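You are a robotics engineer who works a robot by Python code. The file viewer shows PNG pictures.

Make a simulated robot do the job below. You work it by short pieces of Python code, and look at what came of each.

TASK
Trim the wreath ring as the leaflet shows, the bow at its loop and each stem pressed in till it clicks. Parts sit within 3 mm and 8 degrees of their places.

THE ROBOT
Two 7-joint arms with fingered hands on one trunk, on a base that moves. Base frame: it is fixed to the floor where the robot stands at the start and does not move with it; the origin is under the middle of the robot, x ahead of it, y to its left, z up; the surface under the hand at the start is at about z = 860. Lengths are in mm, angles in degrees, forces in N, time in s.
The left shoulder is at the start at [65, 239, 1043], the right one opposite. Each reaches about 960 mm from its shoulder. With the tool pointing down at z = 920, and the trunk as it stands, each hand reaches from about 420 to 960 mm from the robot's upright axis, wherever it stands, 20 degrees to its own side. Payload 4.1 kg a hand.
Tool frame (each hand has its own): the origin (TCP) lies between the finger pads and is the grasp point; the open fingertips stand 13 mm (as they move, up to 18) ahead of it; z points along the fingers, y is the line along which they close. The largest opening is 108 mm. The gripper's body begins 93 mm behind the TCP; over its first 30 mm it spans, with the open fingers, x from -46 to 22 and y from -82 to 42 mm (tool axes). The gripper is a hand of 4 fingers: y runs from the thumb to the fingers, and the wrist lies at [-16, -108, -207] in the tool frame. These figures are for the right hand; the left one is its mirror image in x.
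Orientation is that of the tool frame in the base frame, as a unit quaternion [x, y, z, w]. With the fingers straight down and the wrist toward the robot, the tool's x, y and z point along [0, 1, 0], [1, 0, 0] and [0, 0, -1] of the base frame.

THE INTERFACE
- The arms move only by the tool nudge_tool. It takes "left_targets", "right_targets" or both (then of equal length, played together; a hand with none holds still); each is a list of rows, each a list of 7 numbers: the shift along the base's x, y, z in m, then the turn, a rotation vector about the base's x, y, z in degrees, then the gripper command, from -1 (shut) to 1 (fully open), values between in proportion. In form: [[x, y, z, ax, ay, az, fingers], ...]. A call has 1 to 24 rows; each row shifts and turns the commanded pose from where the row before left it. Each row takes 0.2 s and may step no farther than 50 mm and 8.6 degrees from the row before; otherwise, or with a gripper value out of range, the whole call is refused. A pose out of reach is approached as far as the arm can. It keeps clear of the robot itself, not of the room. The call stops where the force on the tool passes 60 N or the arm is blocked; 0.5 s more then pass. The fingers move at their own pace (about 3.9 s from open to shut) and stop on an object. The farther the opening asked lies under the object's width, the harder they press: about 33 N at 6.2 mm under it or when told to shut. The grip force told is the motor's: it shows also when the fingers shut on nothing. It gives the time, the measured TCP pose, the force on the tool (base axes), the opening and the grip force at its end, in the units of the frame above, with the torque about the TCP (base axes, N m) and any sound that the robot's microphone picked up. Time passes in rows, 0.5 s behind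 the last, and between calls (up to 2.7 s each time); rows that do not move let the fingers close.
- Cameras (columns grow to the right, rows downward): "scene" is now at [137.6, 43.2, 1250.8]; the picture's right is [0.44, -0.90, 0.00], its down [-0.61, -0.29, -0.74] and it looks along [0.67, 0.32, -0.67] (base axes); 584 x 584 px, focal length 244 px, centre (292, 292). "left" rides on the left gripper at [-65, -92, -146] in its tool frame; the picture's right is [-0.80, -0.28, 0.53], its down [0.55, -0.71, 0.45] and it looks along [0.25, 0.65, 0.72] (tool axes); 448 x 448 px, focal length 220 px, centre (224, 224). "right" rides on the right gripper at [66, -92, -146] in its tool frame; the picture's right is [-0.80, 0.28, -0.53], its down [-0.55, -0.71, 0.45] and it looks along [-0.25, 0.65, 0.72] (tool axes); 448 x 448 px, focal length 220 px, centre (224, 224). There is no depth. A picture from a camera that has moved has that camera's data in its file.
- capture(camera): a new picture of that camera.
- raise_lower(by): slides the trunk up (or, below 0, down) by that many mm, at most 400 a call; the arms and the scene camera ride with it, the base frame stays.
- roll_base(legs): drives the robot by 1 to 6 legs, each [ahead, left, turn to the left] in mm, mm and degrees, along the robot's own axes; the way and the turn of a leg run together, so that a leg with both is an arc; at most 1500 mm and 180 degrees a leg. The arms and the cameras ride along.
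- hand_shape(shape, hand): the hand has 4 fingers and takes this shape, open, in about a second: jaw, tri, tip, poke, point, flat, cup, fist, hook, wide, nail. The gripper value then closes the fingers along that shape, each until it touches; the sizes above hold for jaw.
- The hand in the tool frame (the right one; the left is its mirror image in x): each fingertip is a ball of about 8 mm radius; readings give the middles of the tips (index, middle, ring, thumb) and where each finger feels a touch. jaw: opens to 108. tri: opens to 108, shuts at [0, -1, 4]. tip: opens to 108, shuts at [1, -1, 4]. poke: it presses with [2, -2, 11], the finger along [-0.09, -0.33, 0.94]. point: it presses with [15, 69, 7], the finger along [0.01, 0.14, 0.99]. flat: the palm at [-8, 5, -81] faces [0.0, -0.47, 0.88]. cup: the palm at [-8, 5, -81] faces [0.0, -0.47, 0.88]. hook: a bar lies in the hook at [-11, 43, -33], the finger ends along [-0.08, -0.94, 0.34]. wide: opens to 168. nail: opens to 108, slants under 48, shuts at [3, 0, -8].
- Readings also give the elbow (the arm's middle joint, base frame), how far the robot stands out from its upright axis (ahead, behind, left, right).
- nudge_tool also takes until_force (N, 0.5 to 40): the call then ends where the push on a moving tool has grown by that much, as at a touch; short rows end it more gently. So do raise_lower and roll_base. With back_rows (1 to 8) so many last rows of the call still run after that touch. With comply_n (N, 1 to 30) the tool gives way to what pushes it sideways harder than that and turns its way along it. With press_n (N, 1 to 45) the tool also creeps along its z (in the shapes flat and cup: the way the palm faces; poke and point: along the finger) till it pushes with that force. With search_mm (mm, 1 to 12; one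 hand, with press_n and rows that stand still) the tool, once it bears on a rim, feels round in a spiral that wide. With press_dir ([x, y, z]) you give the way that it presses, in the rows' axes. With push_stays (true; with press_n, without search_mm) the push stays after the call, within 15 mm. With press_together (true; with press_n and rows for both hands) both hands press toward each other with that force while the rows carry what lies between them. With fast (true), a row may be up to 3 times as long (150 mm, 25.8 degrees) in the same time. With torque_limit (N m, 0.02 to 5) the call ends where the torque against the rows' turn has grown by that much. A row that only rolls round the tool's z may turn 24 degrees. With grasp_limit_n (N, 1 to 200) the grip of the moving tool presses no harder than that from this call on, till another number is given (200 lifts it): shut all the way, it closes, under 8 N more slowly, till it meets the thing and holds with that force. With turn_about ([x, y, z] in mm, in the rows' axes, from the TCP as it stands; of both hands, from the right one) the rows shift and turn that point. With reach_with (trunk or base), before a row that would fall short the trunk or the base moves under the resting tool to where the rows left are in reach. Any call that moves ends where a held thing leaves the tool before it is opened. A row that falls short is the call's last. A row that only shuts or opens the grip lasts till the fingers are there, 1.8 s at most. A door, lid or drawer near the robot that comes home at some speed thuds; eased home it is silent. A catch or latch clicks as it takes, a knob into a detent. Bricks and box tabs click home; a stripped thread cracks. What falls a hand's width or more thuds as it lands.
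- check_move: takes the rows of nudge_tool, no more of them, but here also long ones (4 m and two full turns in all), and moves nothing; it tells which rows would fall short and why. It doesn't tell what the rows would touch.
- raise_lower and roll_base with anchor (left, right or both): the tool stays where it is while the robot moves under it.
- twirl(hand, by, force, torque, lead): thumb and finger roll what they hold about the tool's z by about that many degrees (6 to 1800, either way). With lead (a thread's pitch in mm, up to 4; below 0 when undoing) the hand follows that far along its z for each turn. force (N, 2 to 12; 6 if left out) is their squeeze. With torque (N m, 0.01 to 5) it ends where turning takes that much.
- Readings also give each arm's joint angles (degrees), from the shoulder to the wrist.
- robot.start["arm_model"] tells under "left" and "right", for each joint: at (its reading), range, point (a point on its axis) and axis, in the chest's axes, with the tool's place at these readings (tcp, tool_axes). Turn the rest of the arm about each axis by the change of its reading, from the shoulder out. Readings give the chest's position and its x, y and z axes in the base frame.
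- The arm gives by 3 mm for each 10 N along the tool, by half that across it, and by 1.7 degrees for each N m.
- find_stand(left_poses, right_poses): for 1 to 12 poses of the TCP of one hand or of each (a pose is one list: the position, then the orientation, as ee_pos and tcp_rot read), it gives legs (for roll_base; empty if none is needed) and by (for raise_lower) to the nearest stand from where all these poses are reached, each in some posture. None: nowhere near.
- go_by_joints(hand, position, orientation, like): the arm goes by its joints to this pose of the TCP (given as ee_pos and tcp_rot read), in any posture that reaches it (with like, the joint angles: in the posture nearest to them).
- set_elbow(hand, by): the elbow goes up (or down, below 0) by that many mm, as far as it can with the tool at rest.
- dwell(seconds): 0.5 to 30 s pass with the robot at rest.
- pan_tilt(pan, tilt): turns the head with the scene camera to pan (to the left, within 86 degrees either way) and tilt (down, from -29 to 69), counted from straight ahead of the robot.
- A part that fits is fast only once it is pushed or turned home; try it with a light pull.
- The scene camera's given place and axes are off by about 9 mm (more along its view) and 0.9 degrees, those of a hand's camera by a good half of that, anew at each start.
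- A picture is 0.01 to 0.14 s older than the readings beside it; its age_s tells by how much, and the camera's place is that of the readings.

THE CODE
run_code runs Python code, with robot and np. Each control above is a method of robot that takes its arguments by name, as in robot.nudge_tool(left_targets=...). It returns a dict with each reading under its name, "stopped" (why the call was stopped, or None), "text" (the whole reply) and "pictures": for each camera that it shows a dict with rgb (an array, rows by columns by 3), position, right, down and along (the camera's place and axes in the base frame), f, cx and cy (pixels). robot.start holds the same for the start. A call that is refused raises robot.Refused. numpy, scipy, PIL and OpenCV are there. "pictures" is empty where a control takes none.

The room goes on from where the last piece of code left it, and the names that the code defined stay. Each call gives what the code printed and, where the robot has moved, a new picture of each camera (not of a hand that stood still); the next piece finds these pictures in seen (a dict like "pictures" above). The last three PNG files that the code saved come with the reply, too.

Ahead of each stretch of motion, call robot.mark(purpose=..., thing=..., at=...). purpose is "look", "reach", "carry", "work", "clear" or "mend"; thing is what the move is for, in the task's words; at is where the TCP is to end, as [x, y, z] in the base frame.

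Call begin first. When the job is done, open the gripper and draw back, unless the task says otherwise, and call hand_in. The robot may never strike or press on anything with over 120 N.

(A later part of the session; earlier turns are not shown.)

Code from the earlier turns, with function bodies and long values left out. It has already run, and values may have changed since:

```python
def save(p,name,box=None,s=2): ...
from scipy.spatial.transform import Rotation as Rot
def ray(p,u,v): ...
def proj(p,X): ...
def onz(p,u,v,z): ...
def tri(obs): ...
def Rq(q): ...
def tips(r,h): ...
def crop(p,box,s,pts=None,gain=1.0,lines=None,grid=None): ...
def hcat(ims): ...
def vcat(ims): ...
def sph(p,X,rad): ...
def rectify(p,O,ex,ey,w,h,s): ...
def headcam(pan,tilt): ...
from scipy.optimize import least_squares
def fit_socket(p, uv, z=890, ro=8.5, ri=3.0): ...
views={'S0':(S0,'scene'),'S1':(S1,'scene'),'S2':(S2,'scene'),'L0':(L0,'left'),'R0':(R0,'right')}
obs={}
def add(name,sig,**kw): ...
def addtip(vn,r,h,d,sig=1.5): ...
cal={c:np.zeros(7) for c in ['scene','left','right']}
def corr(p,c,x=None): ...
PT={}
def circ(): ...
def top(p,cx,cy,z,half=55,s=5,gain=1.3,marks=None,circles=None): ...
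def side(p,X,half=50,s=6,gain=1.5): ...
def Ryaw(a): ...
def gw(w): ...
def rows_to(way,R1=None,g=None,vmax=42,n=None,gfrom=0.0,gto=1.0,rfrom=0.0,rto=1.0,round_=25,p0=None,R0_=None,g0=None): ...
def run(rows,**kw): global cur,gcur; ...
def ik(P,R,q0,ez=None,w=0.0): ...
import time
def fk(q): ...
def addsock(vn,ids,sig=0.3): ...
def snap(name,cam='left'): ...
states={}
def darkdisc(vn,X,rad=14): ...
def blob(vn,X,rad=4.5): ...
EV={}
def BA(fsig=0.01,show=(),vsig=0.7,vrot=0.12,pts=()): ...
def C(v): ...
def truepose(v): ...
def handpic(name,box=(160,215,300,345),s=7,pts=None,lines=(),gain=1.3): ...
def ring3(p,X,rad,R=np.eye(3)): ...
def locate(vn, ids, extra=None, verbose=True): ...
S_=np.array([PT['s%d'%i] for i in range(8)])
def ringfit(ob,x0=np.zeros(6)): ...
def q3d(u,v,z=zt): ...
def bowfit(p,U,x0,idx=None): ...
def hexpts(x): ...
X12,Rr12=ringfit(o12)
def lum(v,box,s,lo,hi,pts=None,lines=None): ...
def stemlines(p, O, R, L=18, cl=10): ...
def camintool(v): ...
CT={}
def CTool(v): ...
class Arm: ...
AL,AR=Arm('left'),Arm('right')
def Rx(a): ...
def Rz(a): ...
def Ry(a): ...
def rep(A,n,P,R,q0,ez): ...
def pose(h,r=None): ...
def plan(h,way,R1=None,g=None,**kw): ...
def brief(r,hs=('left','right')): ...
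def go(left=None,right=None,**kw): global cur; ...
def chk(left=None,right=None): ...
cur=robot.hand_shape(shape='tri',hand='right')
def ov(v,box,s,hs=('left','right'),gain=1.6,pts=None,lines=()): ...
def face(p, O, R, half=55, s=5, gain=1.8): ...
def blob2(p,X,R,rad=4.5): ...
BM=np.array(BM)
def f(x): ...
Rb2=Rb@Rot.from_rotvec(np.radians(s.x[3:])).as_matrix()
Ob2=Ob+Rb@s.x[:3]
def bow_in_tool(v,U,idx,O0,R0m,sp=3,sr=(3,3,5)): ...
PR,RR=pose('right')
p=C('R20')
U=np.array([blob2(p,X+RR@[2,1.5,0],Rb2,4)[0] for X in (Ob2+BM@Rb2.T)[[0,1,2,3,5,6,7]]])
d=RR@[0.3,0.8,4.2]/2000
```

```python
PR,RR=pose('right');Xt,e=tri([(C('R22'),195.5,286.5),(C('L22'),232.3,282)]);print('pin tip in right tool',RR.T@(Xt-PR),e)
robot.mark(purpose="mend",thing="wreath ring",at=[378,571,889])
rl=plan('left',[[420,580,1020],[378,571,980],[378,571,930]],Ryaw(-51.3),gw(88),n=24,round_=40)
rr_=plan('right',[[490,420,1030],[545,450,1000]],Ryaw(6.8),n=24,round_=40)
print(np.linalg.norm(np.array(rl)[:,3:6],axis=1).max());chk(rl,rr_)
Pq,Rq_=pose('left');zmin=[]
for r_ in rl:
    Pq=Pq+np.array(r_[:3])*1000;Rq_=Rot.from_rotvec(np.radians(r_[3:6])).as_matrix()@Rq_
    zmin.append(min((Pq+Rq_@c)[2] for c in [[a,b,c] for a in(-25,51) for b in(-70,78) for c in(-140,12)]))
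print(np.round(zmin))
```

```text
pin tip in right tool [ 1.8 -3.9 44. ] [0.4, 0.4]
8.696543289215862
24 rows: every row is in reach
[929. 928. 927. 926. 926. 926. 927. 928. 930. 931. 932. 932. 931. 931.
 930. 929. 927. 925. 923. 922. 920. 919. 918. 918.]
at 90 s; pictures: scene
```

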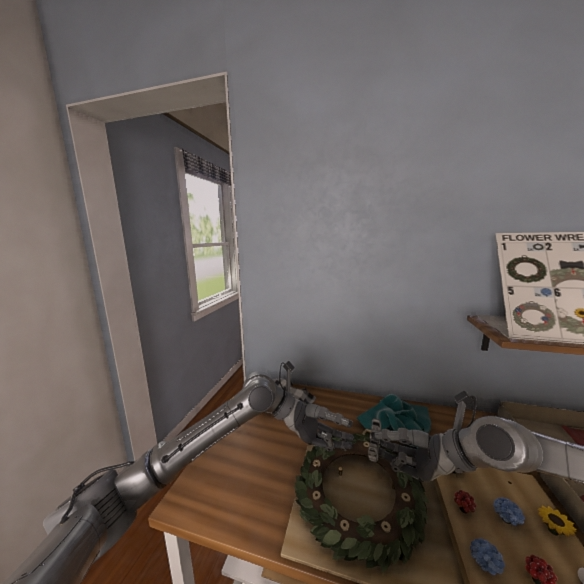

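```python
def flat_rot(rows,mx=8.3):
    A=np.array(rows);n=np.linalg.norm(A[:,3:6],axis=1);tot=n.sum();u=A[:,3:6].sum(0)/tot
    for _ in range(30): n=np.minimum(n,mx);n*=tot/n.sum()
    A[:,3:6]=np.outer(n,u);return A.tolist()
rr_=plan('right',[[490,420,1030],[545,430,1000]],Ryaw(6.8),n=24,round_=40)
go(flat_rot(rl),rr_)
p=snap('L23');snap('R23','right');snap('S23','scene')
T=tips(cur,'left')
crop(p,(120,0,448,400),3,gain=1.6,pts=proj(p,X12),lines=[sph(p,t-[0,0,41],8) for t in T[[0,1,3]]]).save('a.png')
ov('R23',(160,240,250,320),9,hs=(),gain=2).save('b.png')
```

```text
t 95.4 stop None
  left pos [379.2, 571.4, 929.0] rot [0.3, 0.2, -51.1] F [-0.3, -0.2, 0.3] M [-0.04, 0.05, -0.01] w 88.8 gf 0.2
    tips [[-8.9, 50.3, 4.2], [8.4, 52.3, 4.3], [27.1, -7.5, -59.9], [5.7, -51.1, 2.9]] elbow [112.4, 920.4, 1048.1] q [37.0, 54.2, -39.2, 127.4, 59.1, -70.0, 16.0]
  right pos [544.7, 431.2, 1001.2] rot [-0.4, -0.2, 7.2] F [-0.1, 0.2, 0.1] M [0.01, 0.01, -0.01] w 18.0 gf 13.7
    tips [[9.4, 12.7, 4.4], [-9.4, 13.2, 4.3], [-27.4, -4.7, -70.7], [-1.4, -19.5, 3.1]] elbow [276.9, 143.7, 1337.4] q [104.2, 31.0, -102.8, 71.9, -99.5, 49.9, -115.3]
  >> right_touch: [[9.2, 8.3, 4.2], [-7.6, 8.1, 3.9], -, [-0.8, -13.8, 2.5]]
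at 95 s; pictures: scene, right, left, a.png, b.png
```

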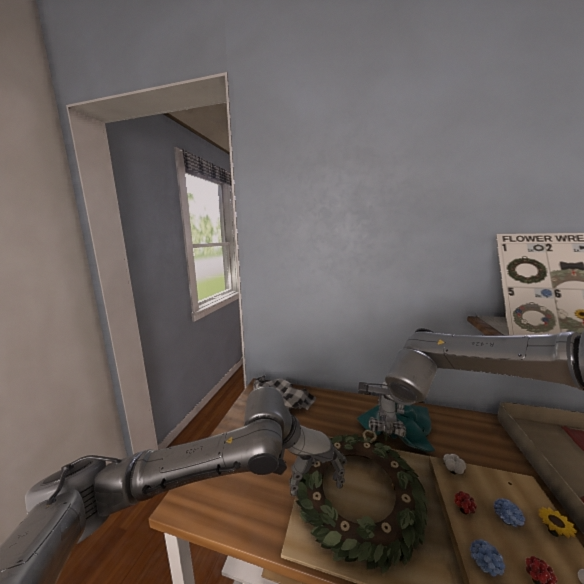

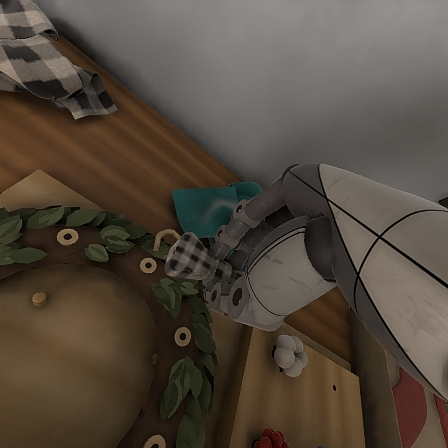

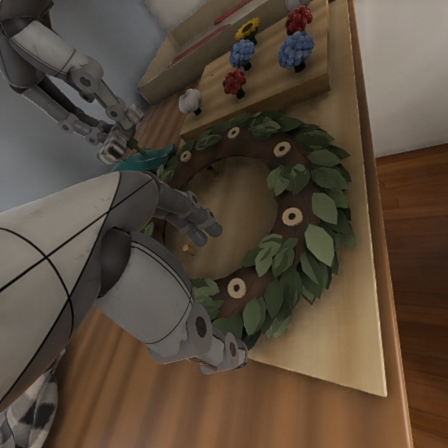

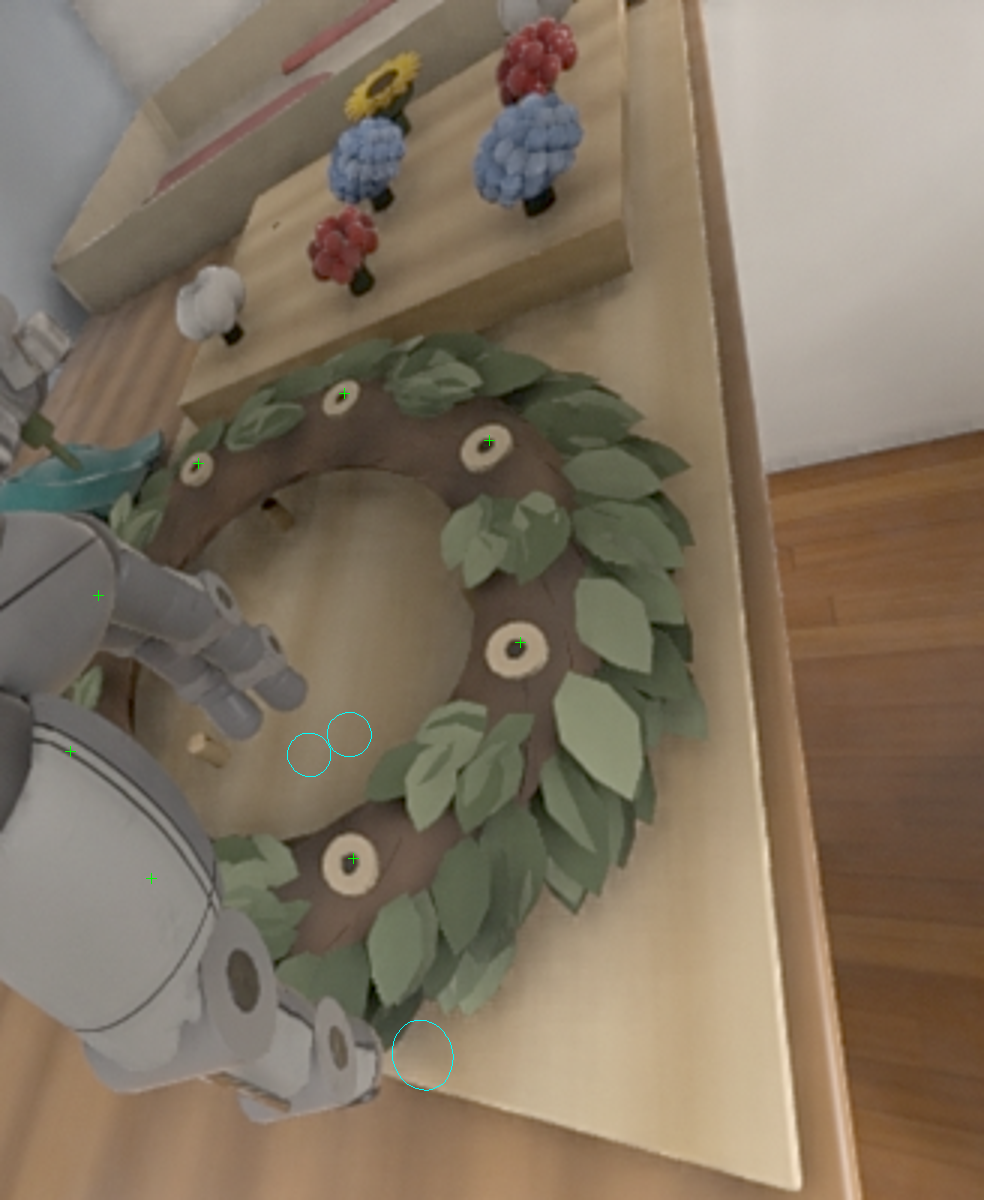

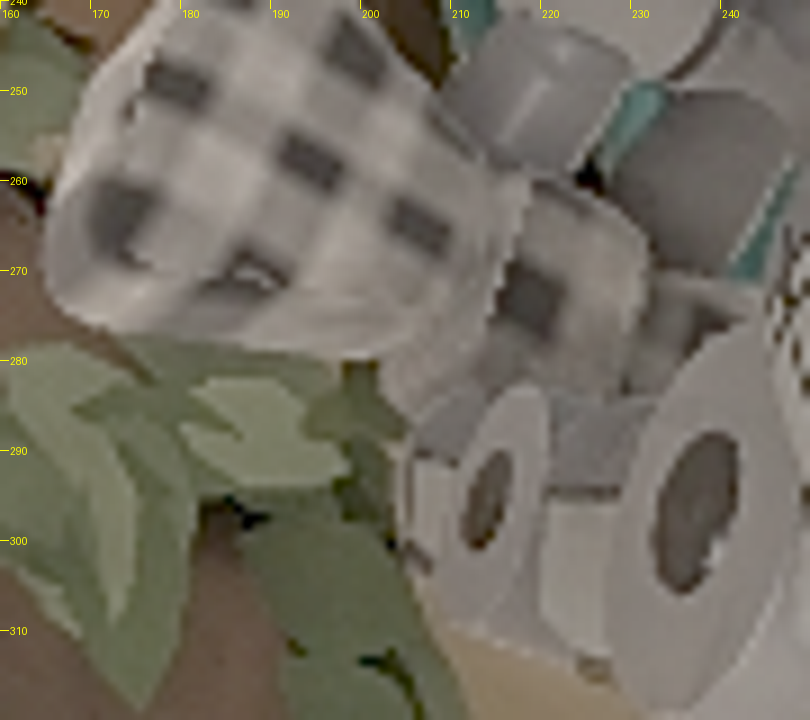

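```python
robot.mark(purpose="mend",thing="wreath ring",at=[378,571,888])
go(plan('left',[[378.5,572,888]],None,gw(80),n=8),until_force=5)
if cur['stopped'] is None:
    go([[0,0,0,0,0,0,gw(25)]]*3,grasp_limit_n=15)
p=snap('L24');ov('L24',(140,170,340,370),5,hs=('left',)).save('a.png')
```

```text
t 97.8 stop None
  left pos [376.8, 572.7, 888.3] rot [0.2, 0.2, -51.1] F [0.8, -0.9, -1.2] M [0.01, -0.02, -0.01] w 80.6 gf 0.0
    tips [[-8.4, 47.8, 3.9], [9.0, 47.6, 3.9], [26.9, -7.5, -59.0], [5.2, -48.3, 3.6]] elbow [94.9, 916.3, 1030.3] q [33.4, 52.7, -41.3, 125.5, 54.9, -66.9, 14.2]
  >> right_touch: [[10.0, 8.7, 3.2], [-7.3, 8.0, 4.1], -, [-0.6, -14.2, 2.8]]
t 99.7 stop None
  left pos [376.8, 572.9, 888.2] rot [0.2, 0.3, -51.2] F [0.8, 0.1, 0.6] M [0.09, 0.04, -0.04] w 55.6 gf 14.7
    tips [[-8.9, 31.6, 4.3], [8.8, 33.1, 4.3], [26.7, -5.3, -68.5], [3.8, -42.5, 3.2]] elbow [97.3, 916.3, 1031.1] q [33.5, 52.7, -41.4, 125.5, 55.1, -67.1, 14.2]
  >> left_mean force: [-0.16, 0.08, -0.23]
  >> left_touch: [[-10.6, 28.3, 3.0], [11.4, 28.8, 3.0], -, [3.2, -36.0, 1.9]]
  >> right_mean force: [-0.01, 0.17, -0.1]
  >> right_touch: [[9.0, 8.2, 4.1], [-7.6, 7.5, 4.0], -, [-0.5, -14.0, 1.2]]
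at 100 s; pictures: scene, left, a.png
```

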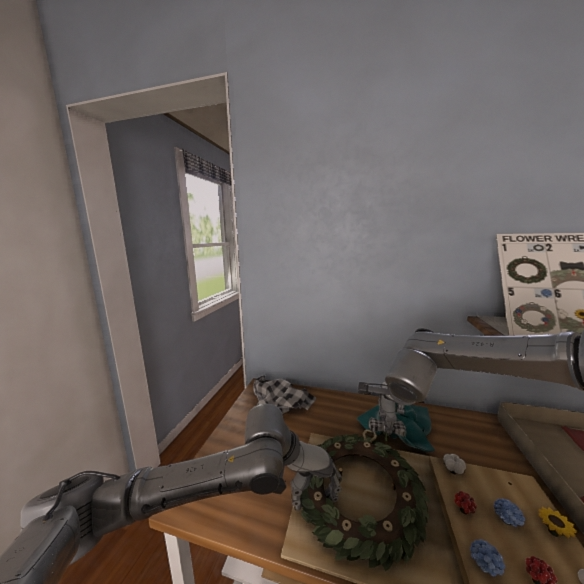

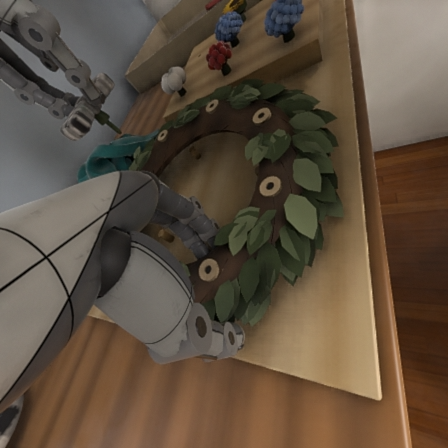

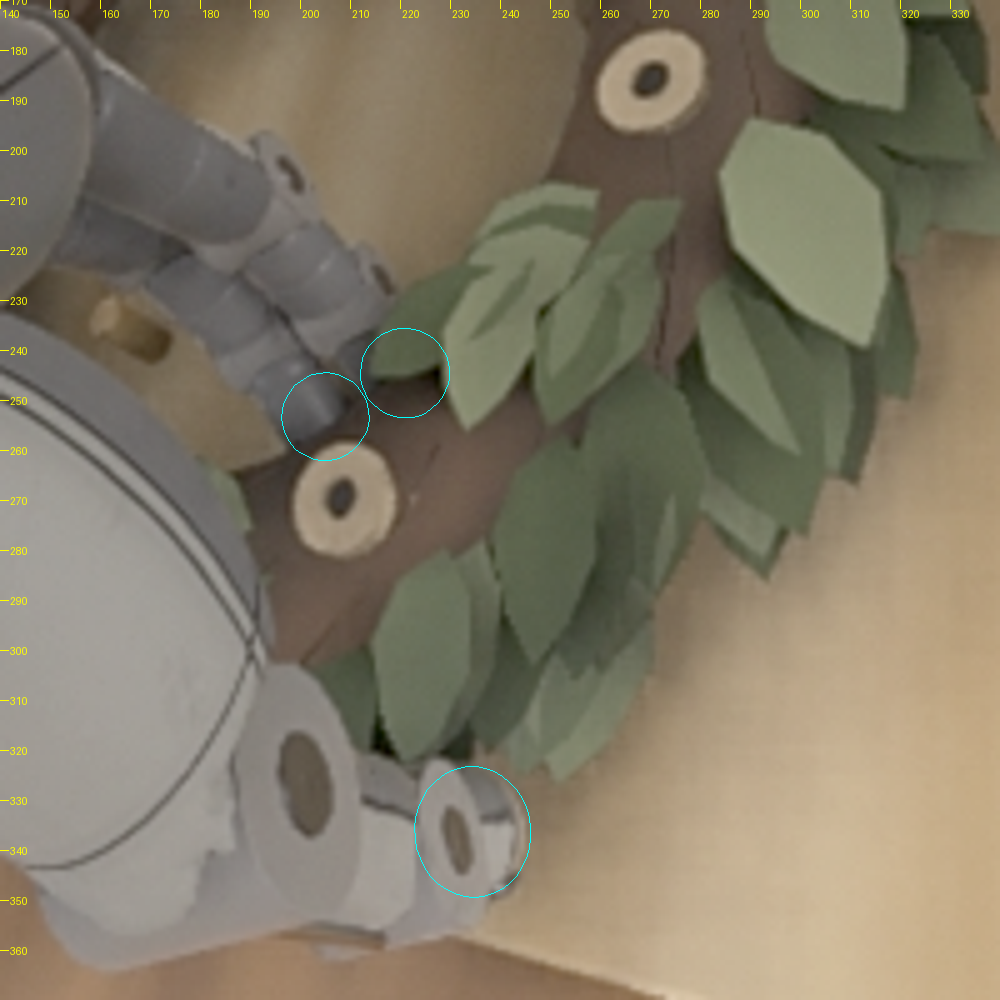

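```python
robot.mark(purpose="mend",thing="wreath ring",at=[361,533,888])
go(plan('left',[[367,553,891],[361,533.5,888]],Ryaw(-38.2),n=12),until_force=9)
p=snap('L25');rr=snap('R25','right');s=snap('S25','scene')
hcat([crop(p,(120,0,448,400),2,gain=1.6,pts=proj(p,S_)),crop(rr,(0,180,240,448),3,gain=1.6,pts=proj(rr,S_))]).save('a.png')
crop(s,(280,420,440,584),5,gain=1.6,pts=proj(s,S_)).save('b.png')
```

```text
t 102.7 stop None
  left pos [361.7, 532.8, 889.6] rot [-0.2, -0.3, -38.6] F [0.8, 1.2, -2.0] M [0.25, 0.23, -0.04] w 54.6 gf 14.9
    tips [[-8.9, 31.6, 4.3], [9.2, 32.7, 5.0], [27.2, -4.5, -71.1], [4.6, -41.9, 1.9]] elbow [97.3, 881.8, 992.1] q [32.1, 45.4, -44.3, 129.9, 38.4, -76.0, 32.6]
  >> left_touch: [[-11.6, 28.5, 2.1], [11.0, 27.9, 3.1], -, [2.3, -36.0, 1.7]]
  >> right_touch: [[8.9, 8.5, 4.4], [-8.2, 8.2, 4.5], -, [-2.5, -13.8, 1.6]]
at 103 s; pictures: scene, left, a.png, b.png
```

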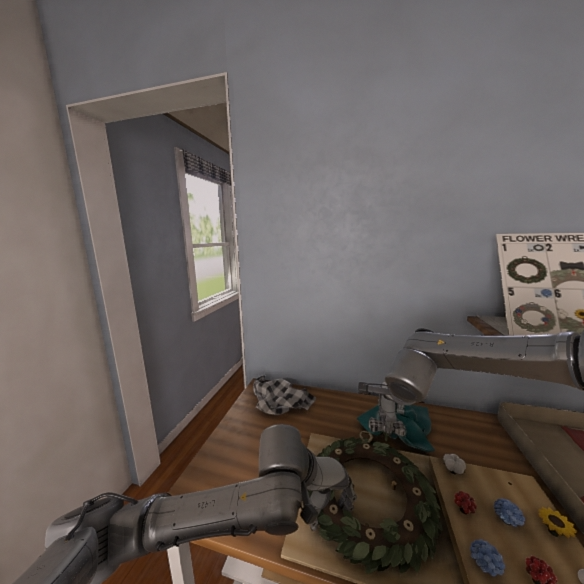

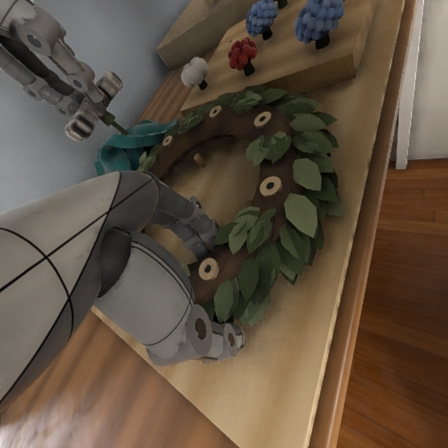

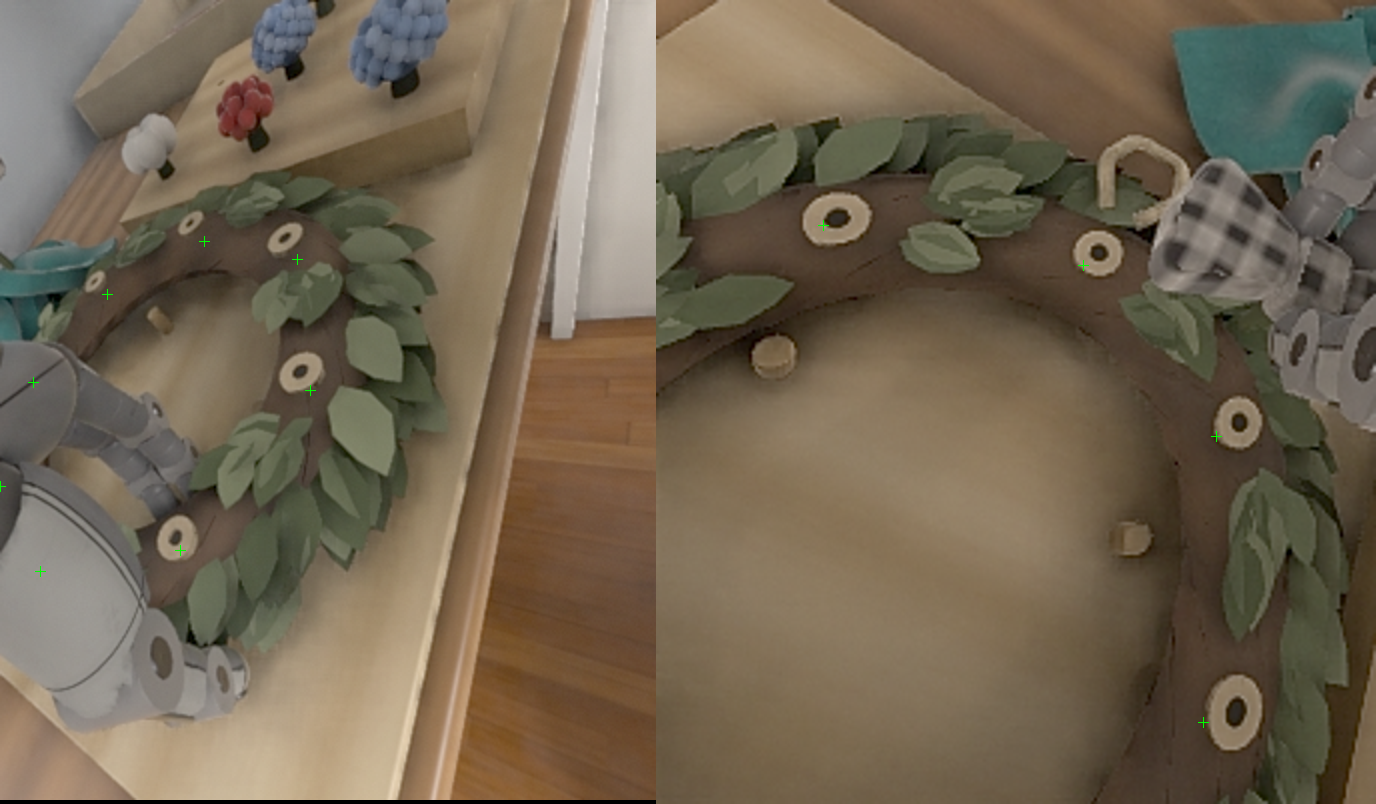

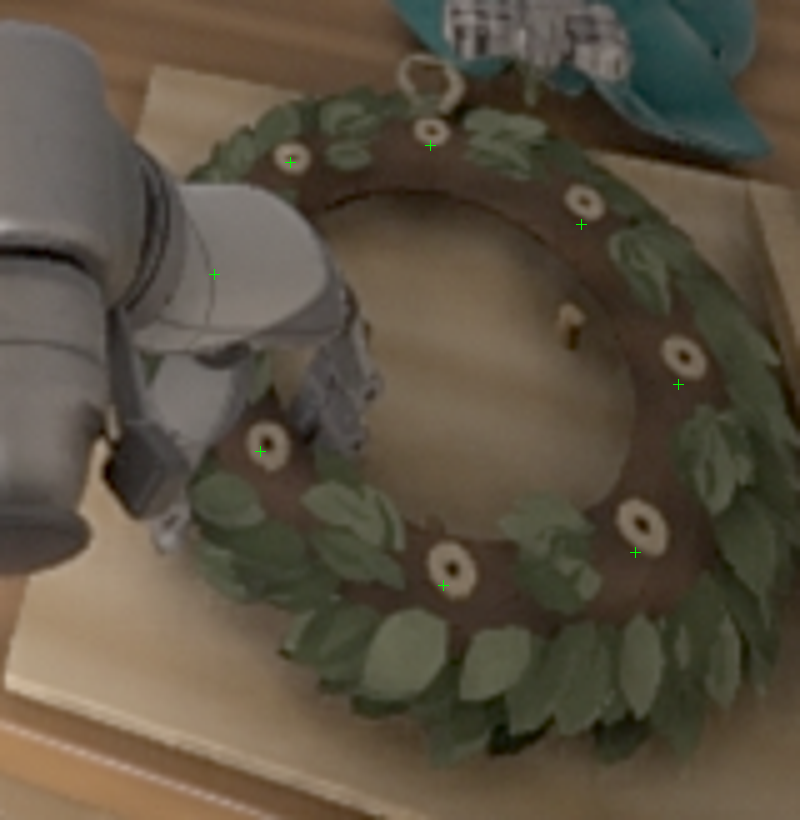

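```python
o=[('S25',i,(280+u/5,420+v/5)) for i,(u,v) in {0:(431,132),1:(585,203),2:(684,357),3:(642,526),4:(451,569),5:(267,444),7:(292,158)}.items()]
o+=[('R25',i,((u-656)/3,180+v/3)) for i,(u,v) in {0:(1098,253),1:(1238,422),2:(1235,712),7:(836,218)}.items()]
o+=[('L25',i,(120+u/2,v/2)) for i,(u,v) in {1:(95,282),2:(190,223),3:(285,238),4:(301,372),5:(176,538)}.items()]
X25,Rr25=ringfit(o);print(X25-S_)
rv=np.degrees(Rot.from_matrix(Rr25).as_rotvec())
robot.mark(purpose="mend",thing="wreath ring",at=[361,534,887])
go(plan('left',[np.array(cur['left_ee_pos'])+[0,1,-2]],Rot.from_rotvec(-np.radians([rv[0]*1.3,rv[1]*1.3,0])).as_matrix()@pose('left')[1],n=6),until_force=9)
rr=snap('R26','right');s=snap('S26','scene')
hcat([crop(s,(280,420,440,584),5,gain=1.6,pts=proj(s,S_)),crop(rr,(0,180,240,448),3,gain=1.6,pts=proj(rr,S_))]).save('a.png')
```

```text
ring [ 3.6 -2.3  6.5 -3.  -0.6  0.7] res [ 0.5 -0.3  0.2 -0.5  0.3 -0.4  0.7 -0.5  0.9 -0.3  0.7 -0.   0.4 -0.5
 -0.2  0.4 -0.   0.5 -0.5  0.5 -0.2  0.6 -0.5  0.  -0.1  0.5 -0.4  0.7
 -0.5  0.2  0.1  0. ]
[[ 3.5 -1.   7. ]
 [ 4.5 -1.1 10.8]
 [ 5.  -2.  12.1]
 [ 4.7 -3.1 10.1]
 [ 3.8 -3.7  6. ]
 [ 2.8 -3.5  2.2]
 [ 2.3 -2.6  1. ]
 [ 2.6 -1.6  2.9]]
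t 104.4 stop None
  left pos [361.5, 535.1, 887.3] rot [3.3, 1.8, -38.4] F [-0.2, -0.1, -2.0] M [0.09, 0.16, -0.03] w 54.0 gf 15.3
    tips [[-8.9, 31.6, 4.3], [9.2, 32.7, 5.0], [27.2, -4.5, -71.1], [4.6, -41.9, 1.9]] elbow [111.9, 876.9, 997.5] q [34.3, 44.7, -46.2, 129.5, 38.1, -80.0, 33.2]
  >> left_touch: [[-11.3, 27.5, 1.7], [11.3, 27.9, 2.6], -, [2.7, -36.2, 2.0]]
  >> right_touch: [[9.6, 8.6, 4.4], [-7.1, 7.0, 4.2], -, [-1.2, -13.5, 1.6]]
at 104 s; pictures: scene, left, a.png
```

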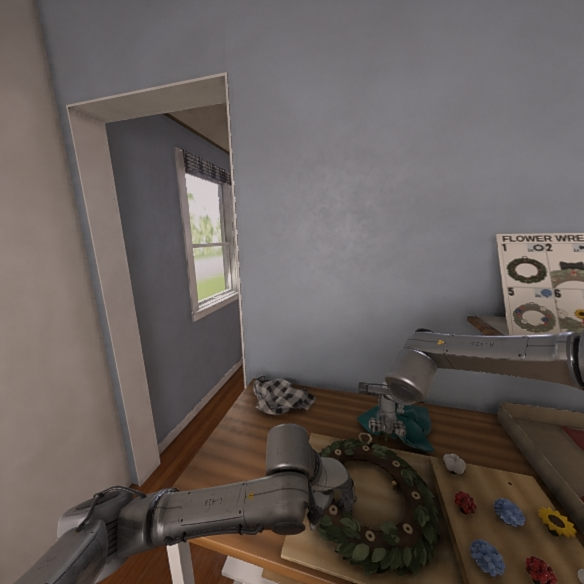

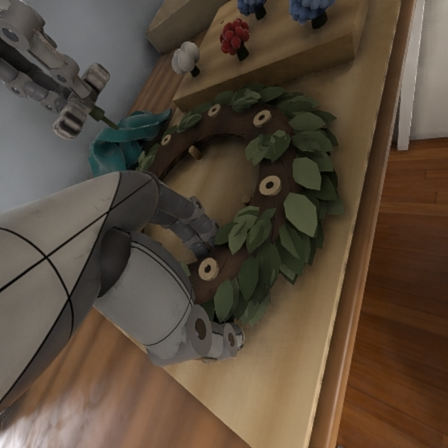

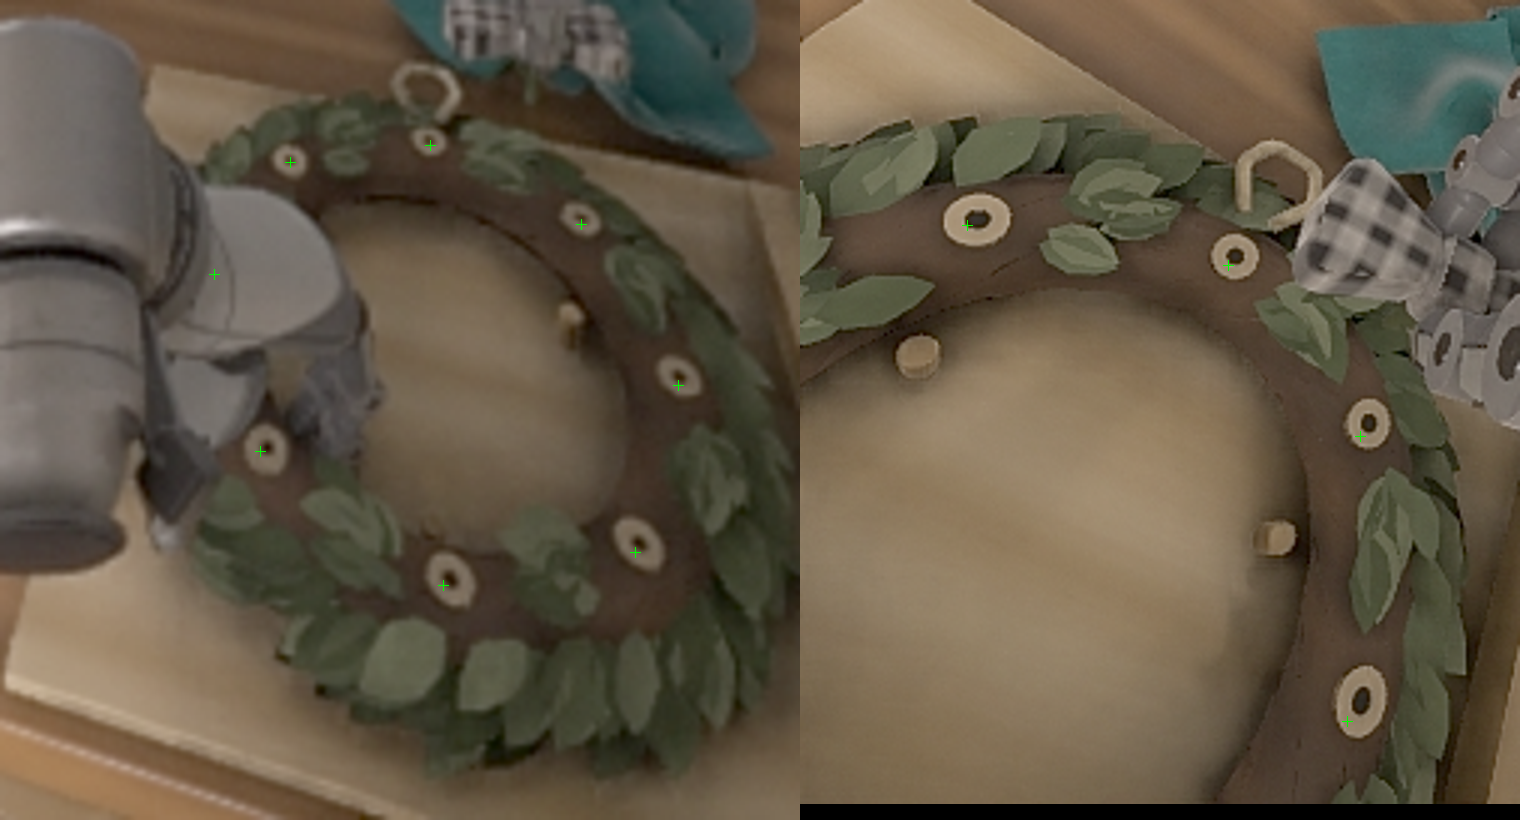

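```python
p=snap('L26')
def findsocks(v,ids,X):
    p=C(v);out=[]
    for i in ids:
        q=proj(p,X[i])
        for k in range(2): q,pr=fit_socket(p,q,z=X[i][2])
        out.append((v,i,q))
    return out
Xg=S_+[3.5,-1,1]
o=findsocks('S26',[0,1,2,3,4,5,7],Xg)+findsocks('R26',[0,1,2,7],Xg)+findsocks('L26',[1,2,3,4,5],Xg)
X26,Rr26=ringfit(o);print(X26-S_)
PEG=np.array([[477,534.9,883.5],[488.5,405.4,883.5],[371,460.5,883.5]])
print('pegs now',onz(C('R26'),(916-800)/3,180+354/3,883.5),onz(C('R26'),(1281-800)/3,180+539/3,883.5),onz(C('S26'),280+430/5,420+527/5,883.5))
crop(p,(150,80,340,300),5,gain=1.7,pts=proj(p,PEG)).save('a.png')
```

```text
ring [ 4.1 -1.7  0.1  0.2  0.   0.9] res [ 0.4 -0.2  0.3 -0.5  0.4 -0.4  0.5 -0.4  0.6 -0.4  0.6 -0.6  0.5 -0.3
 -0.3  0.4 -0.3  0.3 -0.5  0.2 -0.1  0.3 -0.2 -0.  -0.2  0.1 -0.2  0.4
 -0.1  0.3  0.3 -0.1]
[[ 3.9 -0.   0.1]
 [ 5.1 -0.4 -0.1]
 [ 5.7 -1.5 -0.2]
 [ 5.4 -2.7 -0.2]
 [ 4.3 -3.3  0.1]
 [ 3.1 -3.   0.3]
 [ 2.5 -1.9  0.4]
 [ 2.8 -0.7  0.3]]
pegs now [477.4 533.8 883.5] [489.8 405.6 883.5] [370.6 462.1 883.5]
at 104 s; pictures: a.png
```

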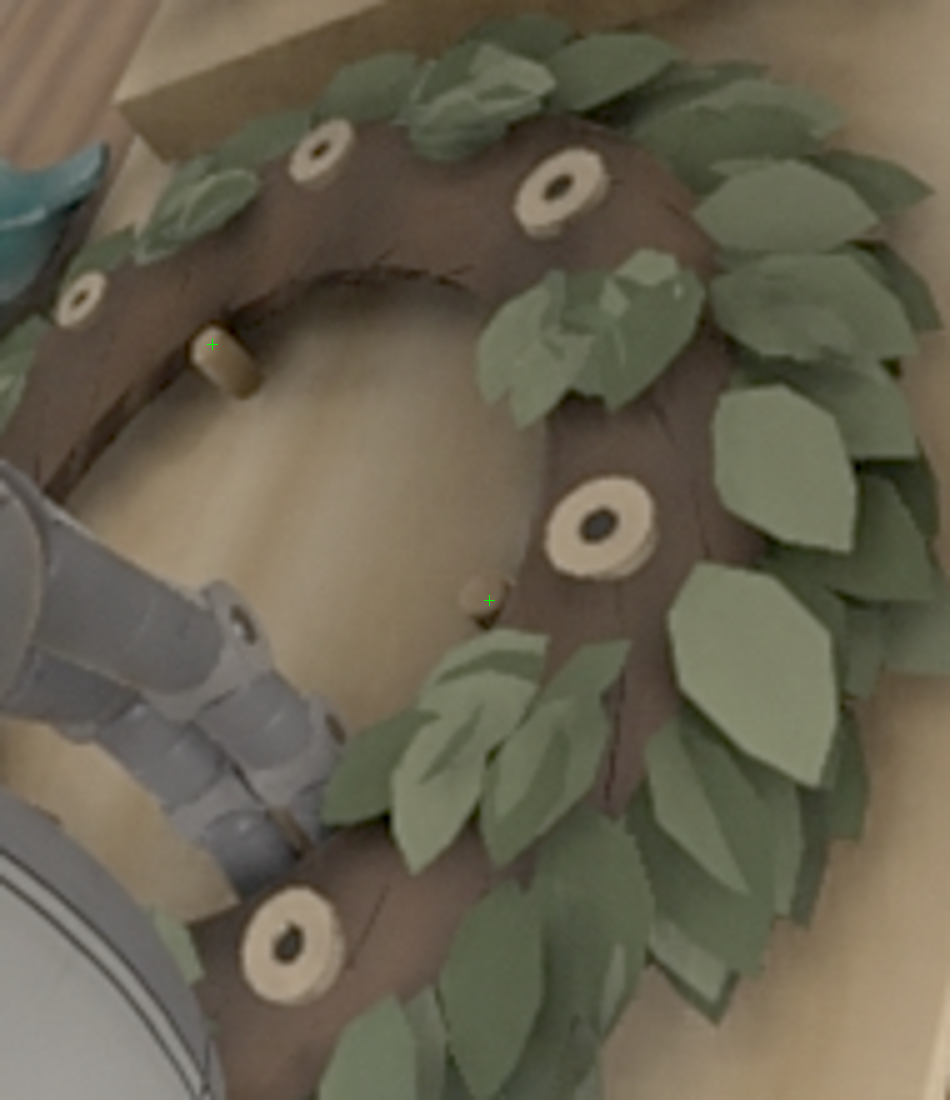

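```python
PR,RR=pose('right');tipg=PR+RR@[1.8,-3.9,44]
def around(v,X,half=16,s=16,gain=2,pts=None,lines=None):
    p=C(v);u,w=np.round(proj(p,X)).astype(int);return crop(p,(u-half,w-half,u+half,w+half),s,gain=gain,grid=5,pts=None if pts is None else proj(p,pts),lines=lines)
hcat([around('L26',tipg+[0,0,15],22,14,pts=[tipg]),around('S26',tipg+[0,0,15],14,18,pts=[tipg]),around('R26',tipg+[0,0,10],14,18,pts=[tipg])]).save('a.png')
```

```text
at 104 s; pictures: a.png
```

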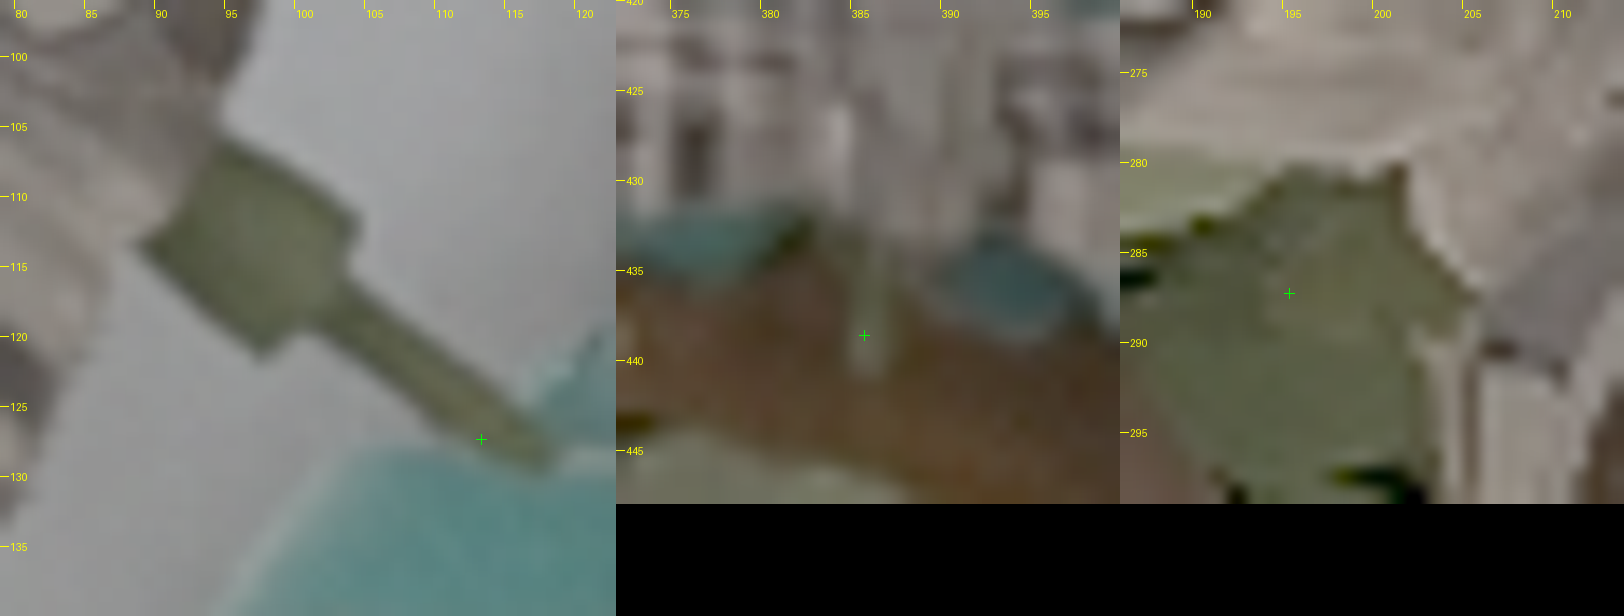

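```python
vis={'L13':[1,2,3,4,5],'L14':[1,2,3,6],'L15':[1,2,6],'L18':[1,2,3,4,6],'L19':[0,1,6,7],'L22':[0,1,2,7],'L23':[1,2,3,4,5],'R18':[1,2,3],'R19':[0,1,7],'R20':[0,1,7],'R23':[0,1,7],'S13':range(8),'S18':[1,2,3,4,5,6,7],'S23':[0,1,2,3,4]}
for v,ids in vis.items():
    fs=findsocks(v,ids,X12);print(v,[(i,(q-proj(C(v),X12[i])).round(1).tolist()) for _,i,q in fs])
    for _,i,q in fs: obs[(v,'t%d'%i)]=(q,0.3)
for i in range(8): PT['t%d'%i]=X12[i].copy()
addtip('R20',states['R20'],'right',{0:(135+(1300-780)/6,220+117/6),1:(135+(1400-780)/6,220+186/6)},1.0)
addtip('R19',states['R19'],'right',{1:(125+(1520-840)/6,230+103/6)},1.0)
addtip('L15',states['L15'],'left',{0:(190+400/12,245+108/12),1:(190+195/12,245+228/12)},1.0)
t0=time.time();BA(show=list(vis),pts=['s0','s4','t0','bFL','sun']);print(time.time()-t0,cal)
```

```text
L13 [(1, [0.8, -0.9]), (2, [0.7, -0.9]), (3, [0.9, -0.8]), (4, [0.9, -0.9]), (5, [1.0, -1.3])]
L14 [(1, [-1.9, 0.3]), (2, [-2.7, 0.9]), (3, [-4.9, 1.0]), (6, [-2.4, -1.3])]
L15 [(1, [-0.1, 0.2]), (2, [-0.4, 0.7]), (6, [0.9, -0.8])]
L18 [(1, [-1.2, 1.1]), (2, [-1.6, 1.4]), (3, [-2.6, 1.8]), (4, [-3.4, 1.2]), (6, [-1.3, 0.5])]
L19 [(0, [3.5, -0.3]), (1, [2.9, 0.1]), (6, [4.7, -0.7]), (7, [4.0, -0.8])]
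L22 [(0, [2.3, 1.8]), (1, [1.9, 1.9]), (2, [1.5, 1.9]), (7, [2.6, 1.8])]
L23 [(1, [-0.9, 1.3]), (2, [-1.1, 1.4]), (3, [-1.4, 2.0]), (4, [-1.5, 2.3]), (5, [-1.3, 2.0])]
R18 [(1, [0.5, -0.4]), (2, [0.5, -0.4]), (3, [0.4, -0.6])]
R19 [(0, [-0.7, 0.6]), (1, [-0.7, 0.7]), (7, [-0.2, 0.7])]
R20 [(0, [-1.8, 0.0]), (1, [-1.9, 0.1]), (7, [-1.4, 0.1])]
R23 [(0, [2.0, -0.9]), (1, [1.9, -1.1]), (7, [2.4, -0.7])]
S13 [(0, [0.1, -0.0]), (1, [0.0, -0.1]), (2, [-0.0, -0.0]), (3, [-0.1, 0.3]), (4, [0.0, 0.1]), (5, [-0.1, 0.4]), (6, [0.6, 0.1]), (7, [0.0, 0.0])]
S18 [(1, [-0.1, -0.1]), (2, [-0.2, 0.1]), (3, [-0.3, 0.2]), (4, [-0.3, 0.1]), (5, [-0.2, 0.2]), (6, [-0.1, 0.3]), (7, [-0.2, -0.0])]
S23 [(0, [-0.1, -0.1]), (1, [-0.1, -0.1]), (2, [-0.2, 0.1]), (3, [-0.3, 0.1]), (4, [-0.3, 0.0])]
cost 52.3 left [1.86, -6.56, 4.66, 0.39, 0.37, -0.62, 0.0]
L13 {'rms': 0.08, 'E': [-0.98, 1.24, 0.08, -0.08, -0.11, 0.03]}
S13 {'rms': 0.14, 'E': [0.02, -0.07, 0.07, 0.02, -0.01, 0.01]}
L14 {'rms': 0.04, 'E': [0.96, -0.27, -0.44, 0.02, 0.08, -0.08]}
L15 {'rms': 0.05, 'E': [-0.51, -0.3, 0.06, 0.03, -0.03, 0.05], 'tips': [[-1.6, 0.3], [-1.0, 0.2]]}
L18 {'rms': 0.06, 'E': [0.46, -0.92, -0.38, 0.08, 0.07, -0.05]}
R18 {'rms': 0.04, 'E': [-0.07, 0.06, -0.02, -0.02, -0.03, 0.0]}
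S18 {'rms': 0.06, 'E': [0.06, -0.06, 0.01, 0.02, 0.02, -0.02]}
L19 {'rms': 0.06, 'E': [-0.93, 0.48, 0.23, -0.06, -0.11, -0.03]}
R19 {'rms': 0.06, 'E': [-0.62, -0.41, -0.06, 0.07, -0.1, 0.01], 'tips': [[0.0, 0.1]]}
R20 {'rms': 0.03, 'E': [0.06, -0.03, 0.04, 0.0, 0.02, -0.01], 'tips': [[1.2, 1.0], [1.1, 0.8]]}
L22 {'rms': 0.06, 'E': [-0.22, -0.94, 0.01, 0.15, -0.04, -0.0]}
L23 {'rms': 0.07, 'E': [0.47, -0.92, 0.19, 0.09, 0.06, 0.03]}
R23 {'rms': 0.04, 'E': [-0.5, -0.44, -0.14, 0.04, -0.06, 0.05]}
S23 {'rms': 0.05, 'E': [0.05, -0.03, 0.02, 0.01, 0.01, -0.03]}
bFL [594.1 319.1 894.3]
s0 [549.3 479.7 899.9]
s4 [341.4 454.9 899.9]
sun [487.6 114.1 923. ]
t0 [548.9 478.2 914.7]
4.087475061416626 {'scene': array([-11. ,  -2. , -10.2,  -0.6,  -0.2,   0.7,   0. ]), 'left': array([ 1.9, -6.6,  4.7,  0.4,  0.4, -0.6,  0. ]), 'right': array([ 0.4, -1.1,  2.3,  0.1,  0.1, -0.3,  0. ])}
at 104 s; pictures: none, as the robot has not moved
```

```python
S_=np.array([PT['s%d'%i] for i in range(8)]);Cc=S_.mean(0);ZS=Cc[2];RAD=np.linalg.norm((S_-Cc)[:,:2],axis=1).mean();print(Cc,RAD)
ring=np.array([Cc[0]+4,Cc[1]-1.7,7.7])
def socks(r=None):
    r=ring if r is None else r;a=np.radians(r[2]-45*np.arange(8));return np.stack([r[0]+RAD*np.cos(a),r[1]+RAD*np.sin(a),np.full(8,ZS)],1)
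def solve(vs,rs=(1.5,1.5,1.0),verbose=True):
    global ring
    vn=list(vs);O={}
    for v in vn:
        p=C(v);X=socks();O[v]=[]
        for i in vs[v]:
            q=proj(p,X[i])
            for k in range(2): q,pr=fit_socket(p,q,z=ZS)
            O[v].append(q)
            if not 8<pr[0]<10.5: print('  odd socket',v,i,pr)
    r0=ring.copy()
    def f(x):
        X=socks(x[:3]);out=[]
        for k,v in enumerate(vn):
            out.append(((proj(corr(*views[v],cal[views[v][1]]+np.append(x[3+6*k:9+6*k],0)),X[list(vs[v])])-np.array(O[v]))/0.15).ravel())
        return np.r_[np.concatenate(out),(x[:3]-r0)/np.array(rs),(x[3:].reshape(-1,6)/np.array([1.1]*3+[.12]*3)).ravel()]
    s=least_squares(f,np.r_[ring,np.zeros(6*len(vn))],loss='soft_l1',f_scale=1.5);ring=s.x[:3];j=0
    for k,v in enumerate(vn):
        EV[v]=s.x[3+6*k:9+6*k];n=2*len(vs[v])
        if verbose: print(' ',v,'E',EV[v].round(1).tolist(),'maxres px',round(float(np.abs(s.fun[j:j+n]).max()*.15),2))
        j+=n
    print(' ring',ring.round(2).tolist())
def truepose(v):
    h=views[v][1];b=C(v);a=CTool(v);Ra=np.stack([a['right'],a['down'],a['along']],1);Rb_=np.stack([b['right'],b['down'],b['along']],1)
    R=Rot.from_matrix(Rb_@Ra.T).as_matrix();return b['position']-R@a['position'],R
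solve({'S26':[0,1,2,3,4,5,7],'R26':[0,1,2,7],'L26':[1,2,3,4,5]})
PR,RR=truepose('R26');print(PR)
tip,e=tri([(C('L26'),118,129.2),(C('R26'),195.3,286.6),(C('S26'),386.1,440.2)]);print('tip',tip,e,RR.T@(tip-PR))
sh,e=tri([(C('L26'),101.2,116.8),(C('S26'),386.0,433.2)]);print('shoulder',sh,e,RR.T@(sh-PR),np.linalg.norm(sh-tip))
# joint fit of the bow with plaid squares
p=C('R26');Rg=np.stack([-RR[:,1],-RR[:,0],-RR[:,2]],1)
Usq=np.array([(528,298),(420,228),(310,162),(355,50),(177,87)])/9+[160,240];idx=[0,1,2,3,5]
def f(x):
    R=Rot.from_rotvec(np.radians(x[3:6])).as_matrix()@Rg;O=sh+x[:3];T=O-R[:,2]*x[6]
    return np.r_[((proj(p,O+BM[idx]@R.T)-Usq)/0.6).ravel(),(proj(p,T)-[195.3,286.6])/.4,(proj(C('L26'),T)-[118,129.2])/.4,(proj(C('L26'),O)-[101.2,116.8])/.3,(proj(C('S26'),T)-[386.1,440.2])/.4]
s=least_squares(f,np.r_[np.zeros(6),20]);Rb=Rot.from_rotvec(np.radians(s.x[3:6])).as_matrix()@Rg;Ob=sh+s.x[:3];print(s.x,s.fun)
PINL=s.x[6];bowR=RR.T@Rb;bowO=RR.T@(Ob-PR);bowT=bowO-bowR[:,2]*PINL;print('in tool: shoulder',bowO,'tip',bowT,'knot',bowO+bowR[:,2]*20)
hcat([around(v,tip+[0,0,12],h,sc,lines=stemlines(C(v),Ob,Rb,PINL)) for v,h,sc in [('L26',22,14),('S26',14,18),('R26',14,18)]]).save('a.png')
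```

```text
[445.5 467.3 899.9] 104.80732917420855
  S26 E [0.5, 0.2, -0.0, 0.0, 0.0, -0.0] maxres px 0.21
  R26 E [-0.3, -0.2, 0.1, -0.0, 0.0, 0.0] maxres px 0.09
  L26 E [0.9, 0.7, 1.2, 0.1, -0.2, -0.0] maxres px 0.14
 ring [449.15, 465.87, 7.65]
[ 545.   431.8 1001. ]
tip [543.4 430.5 952.3] [0.6, 0.7, 0.1] [-0.8 -1.9 48.7]
shoulder [543.1 431.5 973.3] [0.7, 0.7] [ 0.2 -2.  27.7] 21.01400506211413
[ 0.5 -0.5 -0.4 -1.   0.8  1.2 20.6] [-0.3  0.4 -0.  -0.6  0.3 -0.1  0.6  0.3 -0.3  0.4  1.2  1.2 -0.6  1.2
 -0.5  0.7 -0.1  0. ]
in tool: shoulder [-0.4 -1.7 28.1] tip [-0.7 -2.  48.7] knot [-0.1 -1.3  8.1]
at 104 s; pictures: a.png
```

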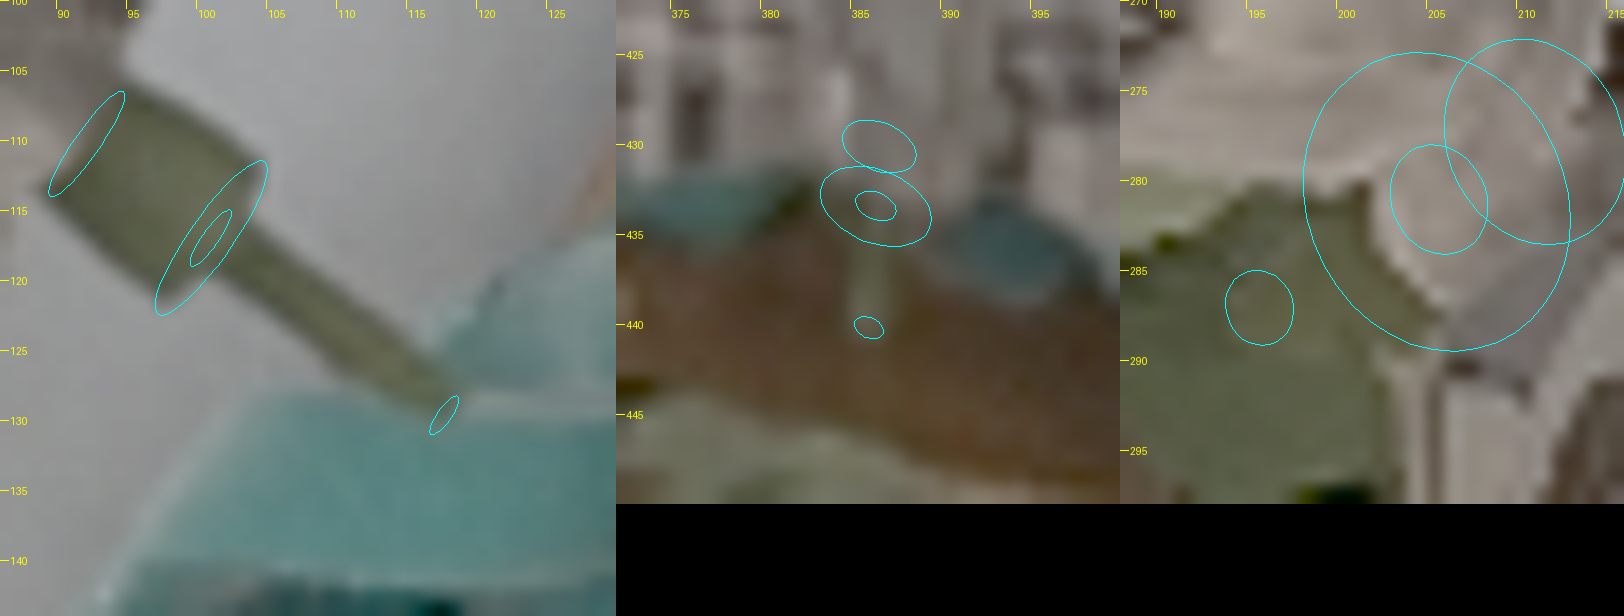

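```python
robot.mark(purpose="mend",thing="wreath ring",at=[359,537,887])
go([[-.001,.0006,0,0,0,-.3,gw(25)],[-.0012,.0008,0,0,0,-.3,gw(25)],[-.0008,.0006,0,0,0,-.2,gw(25)],[0,0,0,0,0,0,gw(25)],[0,0,0,0,0,0,gw(82)]],until_force=9)
PK=np.array([505,685,900.]);RK=Ryaw(-86)
ch=np.array(cur['chest position']);rep(AL,'park',PK,RK,cur['left_joint angles'],1100)
P=pose('left')[0]
rl=plan('left',[P+[0,0,65],[490,670,955],PK],RK,gw(40),n=16,rfrom=0.15,gfrom=0.25,round_=30)
hv=S_[0]+[0,0,10]-Ryaw(5.6)@bowT
rr_=plan('right',[hv+[0,0,30],hv],Ryaw(5.6),n=16);chk(rl,rr_)
def camat(h,P,R):
    a=corr(dict(views['L26' if h=='left' else 'R26'][0],position=CT[h][0],right=CT[h][1][:,0],down=CT[h][1][:,1],along=CT[h][1][:,2]),h)
    return dict(a,position=P+R@a['position'],right=R@a['right'],down=R@a['down'],along=R@a['along'])
print(proj(camat('left',PK,RK),S_).round().tolist(),camat('left',PK,RK)['position'],onz(C('S18'),285,400,875))
```

```text
t 106.9 stop None
  left pos [356.8, 534.8, 888.2] rot [3.2, 1.9, -38.9] F [-0.4, -0.3, 0.1] M [-0.02, 0.0, -0.01] w 81.9 gf 0.1
    tips [[-9.3, 48.2, 3.3], [9.0, 49.1, 4.1], [27.7, -9.1, -59.8], [5.3, -48.9, 3.7]] elbow [111.3, 877.0, 1000.2] q [34.0, 45.1, -46.1, 130.0, 38.5, -79.8, 32.9]
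  >> left_mean force: [0.22, 0.13, -0.48]
  >> right_mean force: [0.18, 0.08, 0.15]
  >> right_touch: [[10.3, 7.2, 3.6], [-7.9, 8.3, 4.4], -, [-0.2, -13.5, 2.0]]
left park [52, 50, -39, 78, 99, -79, -58] 0.0 elb [181.0, 880.0, 1100.0] wr [514.0, 794.0, 1107.0] ax6 [-0.48, -0.71, 0.51]
16 rows: every row is in reach
[[165.0, 165.0], [172.0, 131.0], [202.0, 94.0], [245.0, 65.0], [287.0, 59.0], [299.0, 93.0], [253.0, 152.0], [192.0, 179.0]] [ 429.8  764.5 1044.8] [692.5 785.8 875. ]
at 107 s; pictures: scene, left
```

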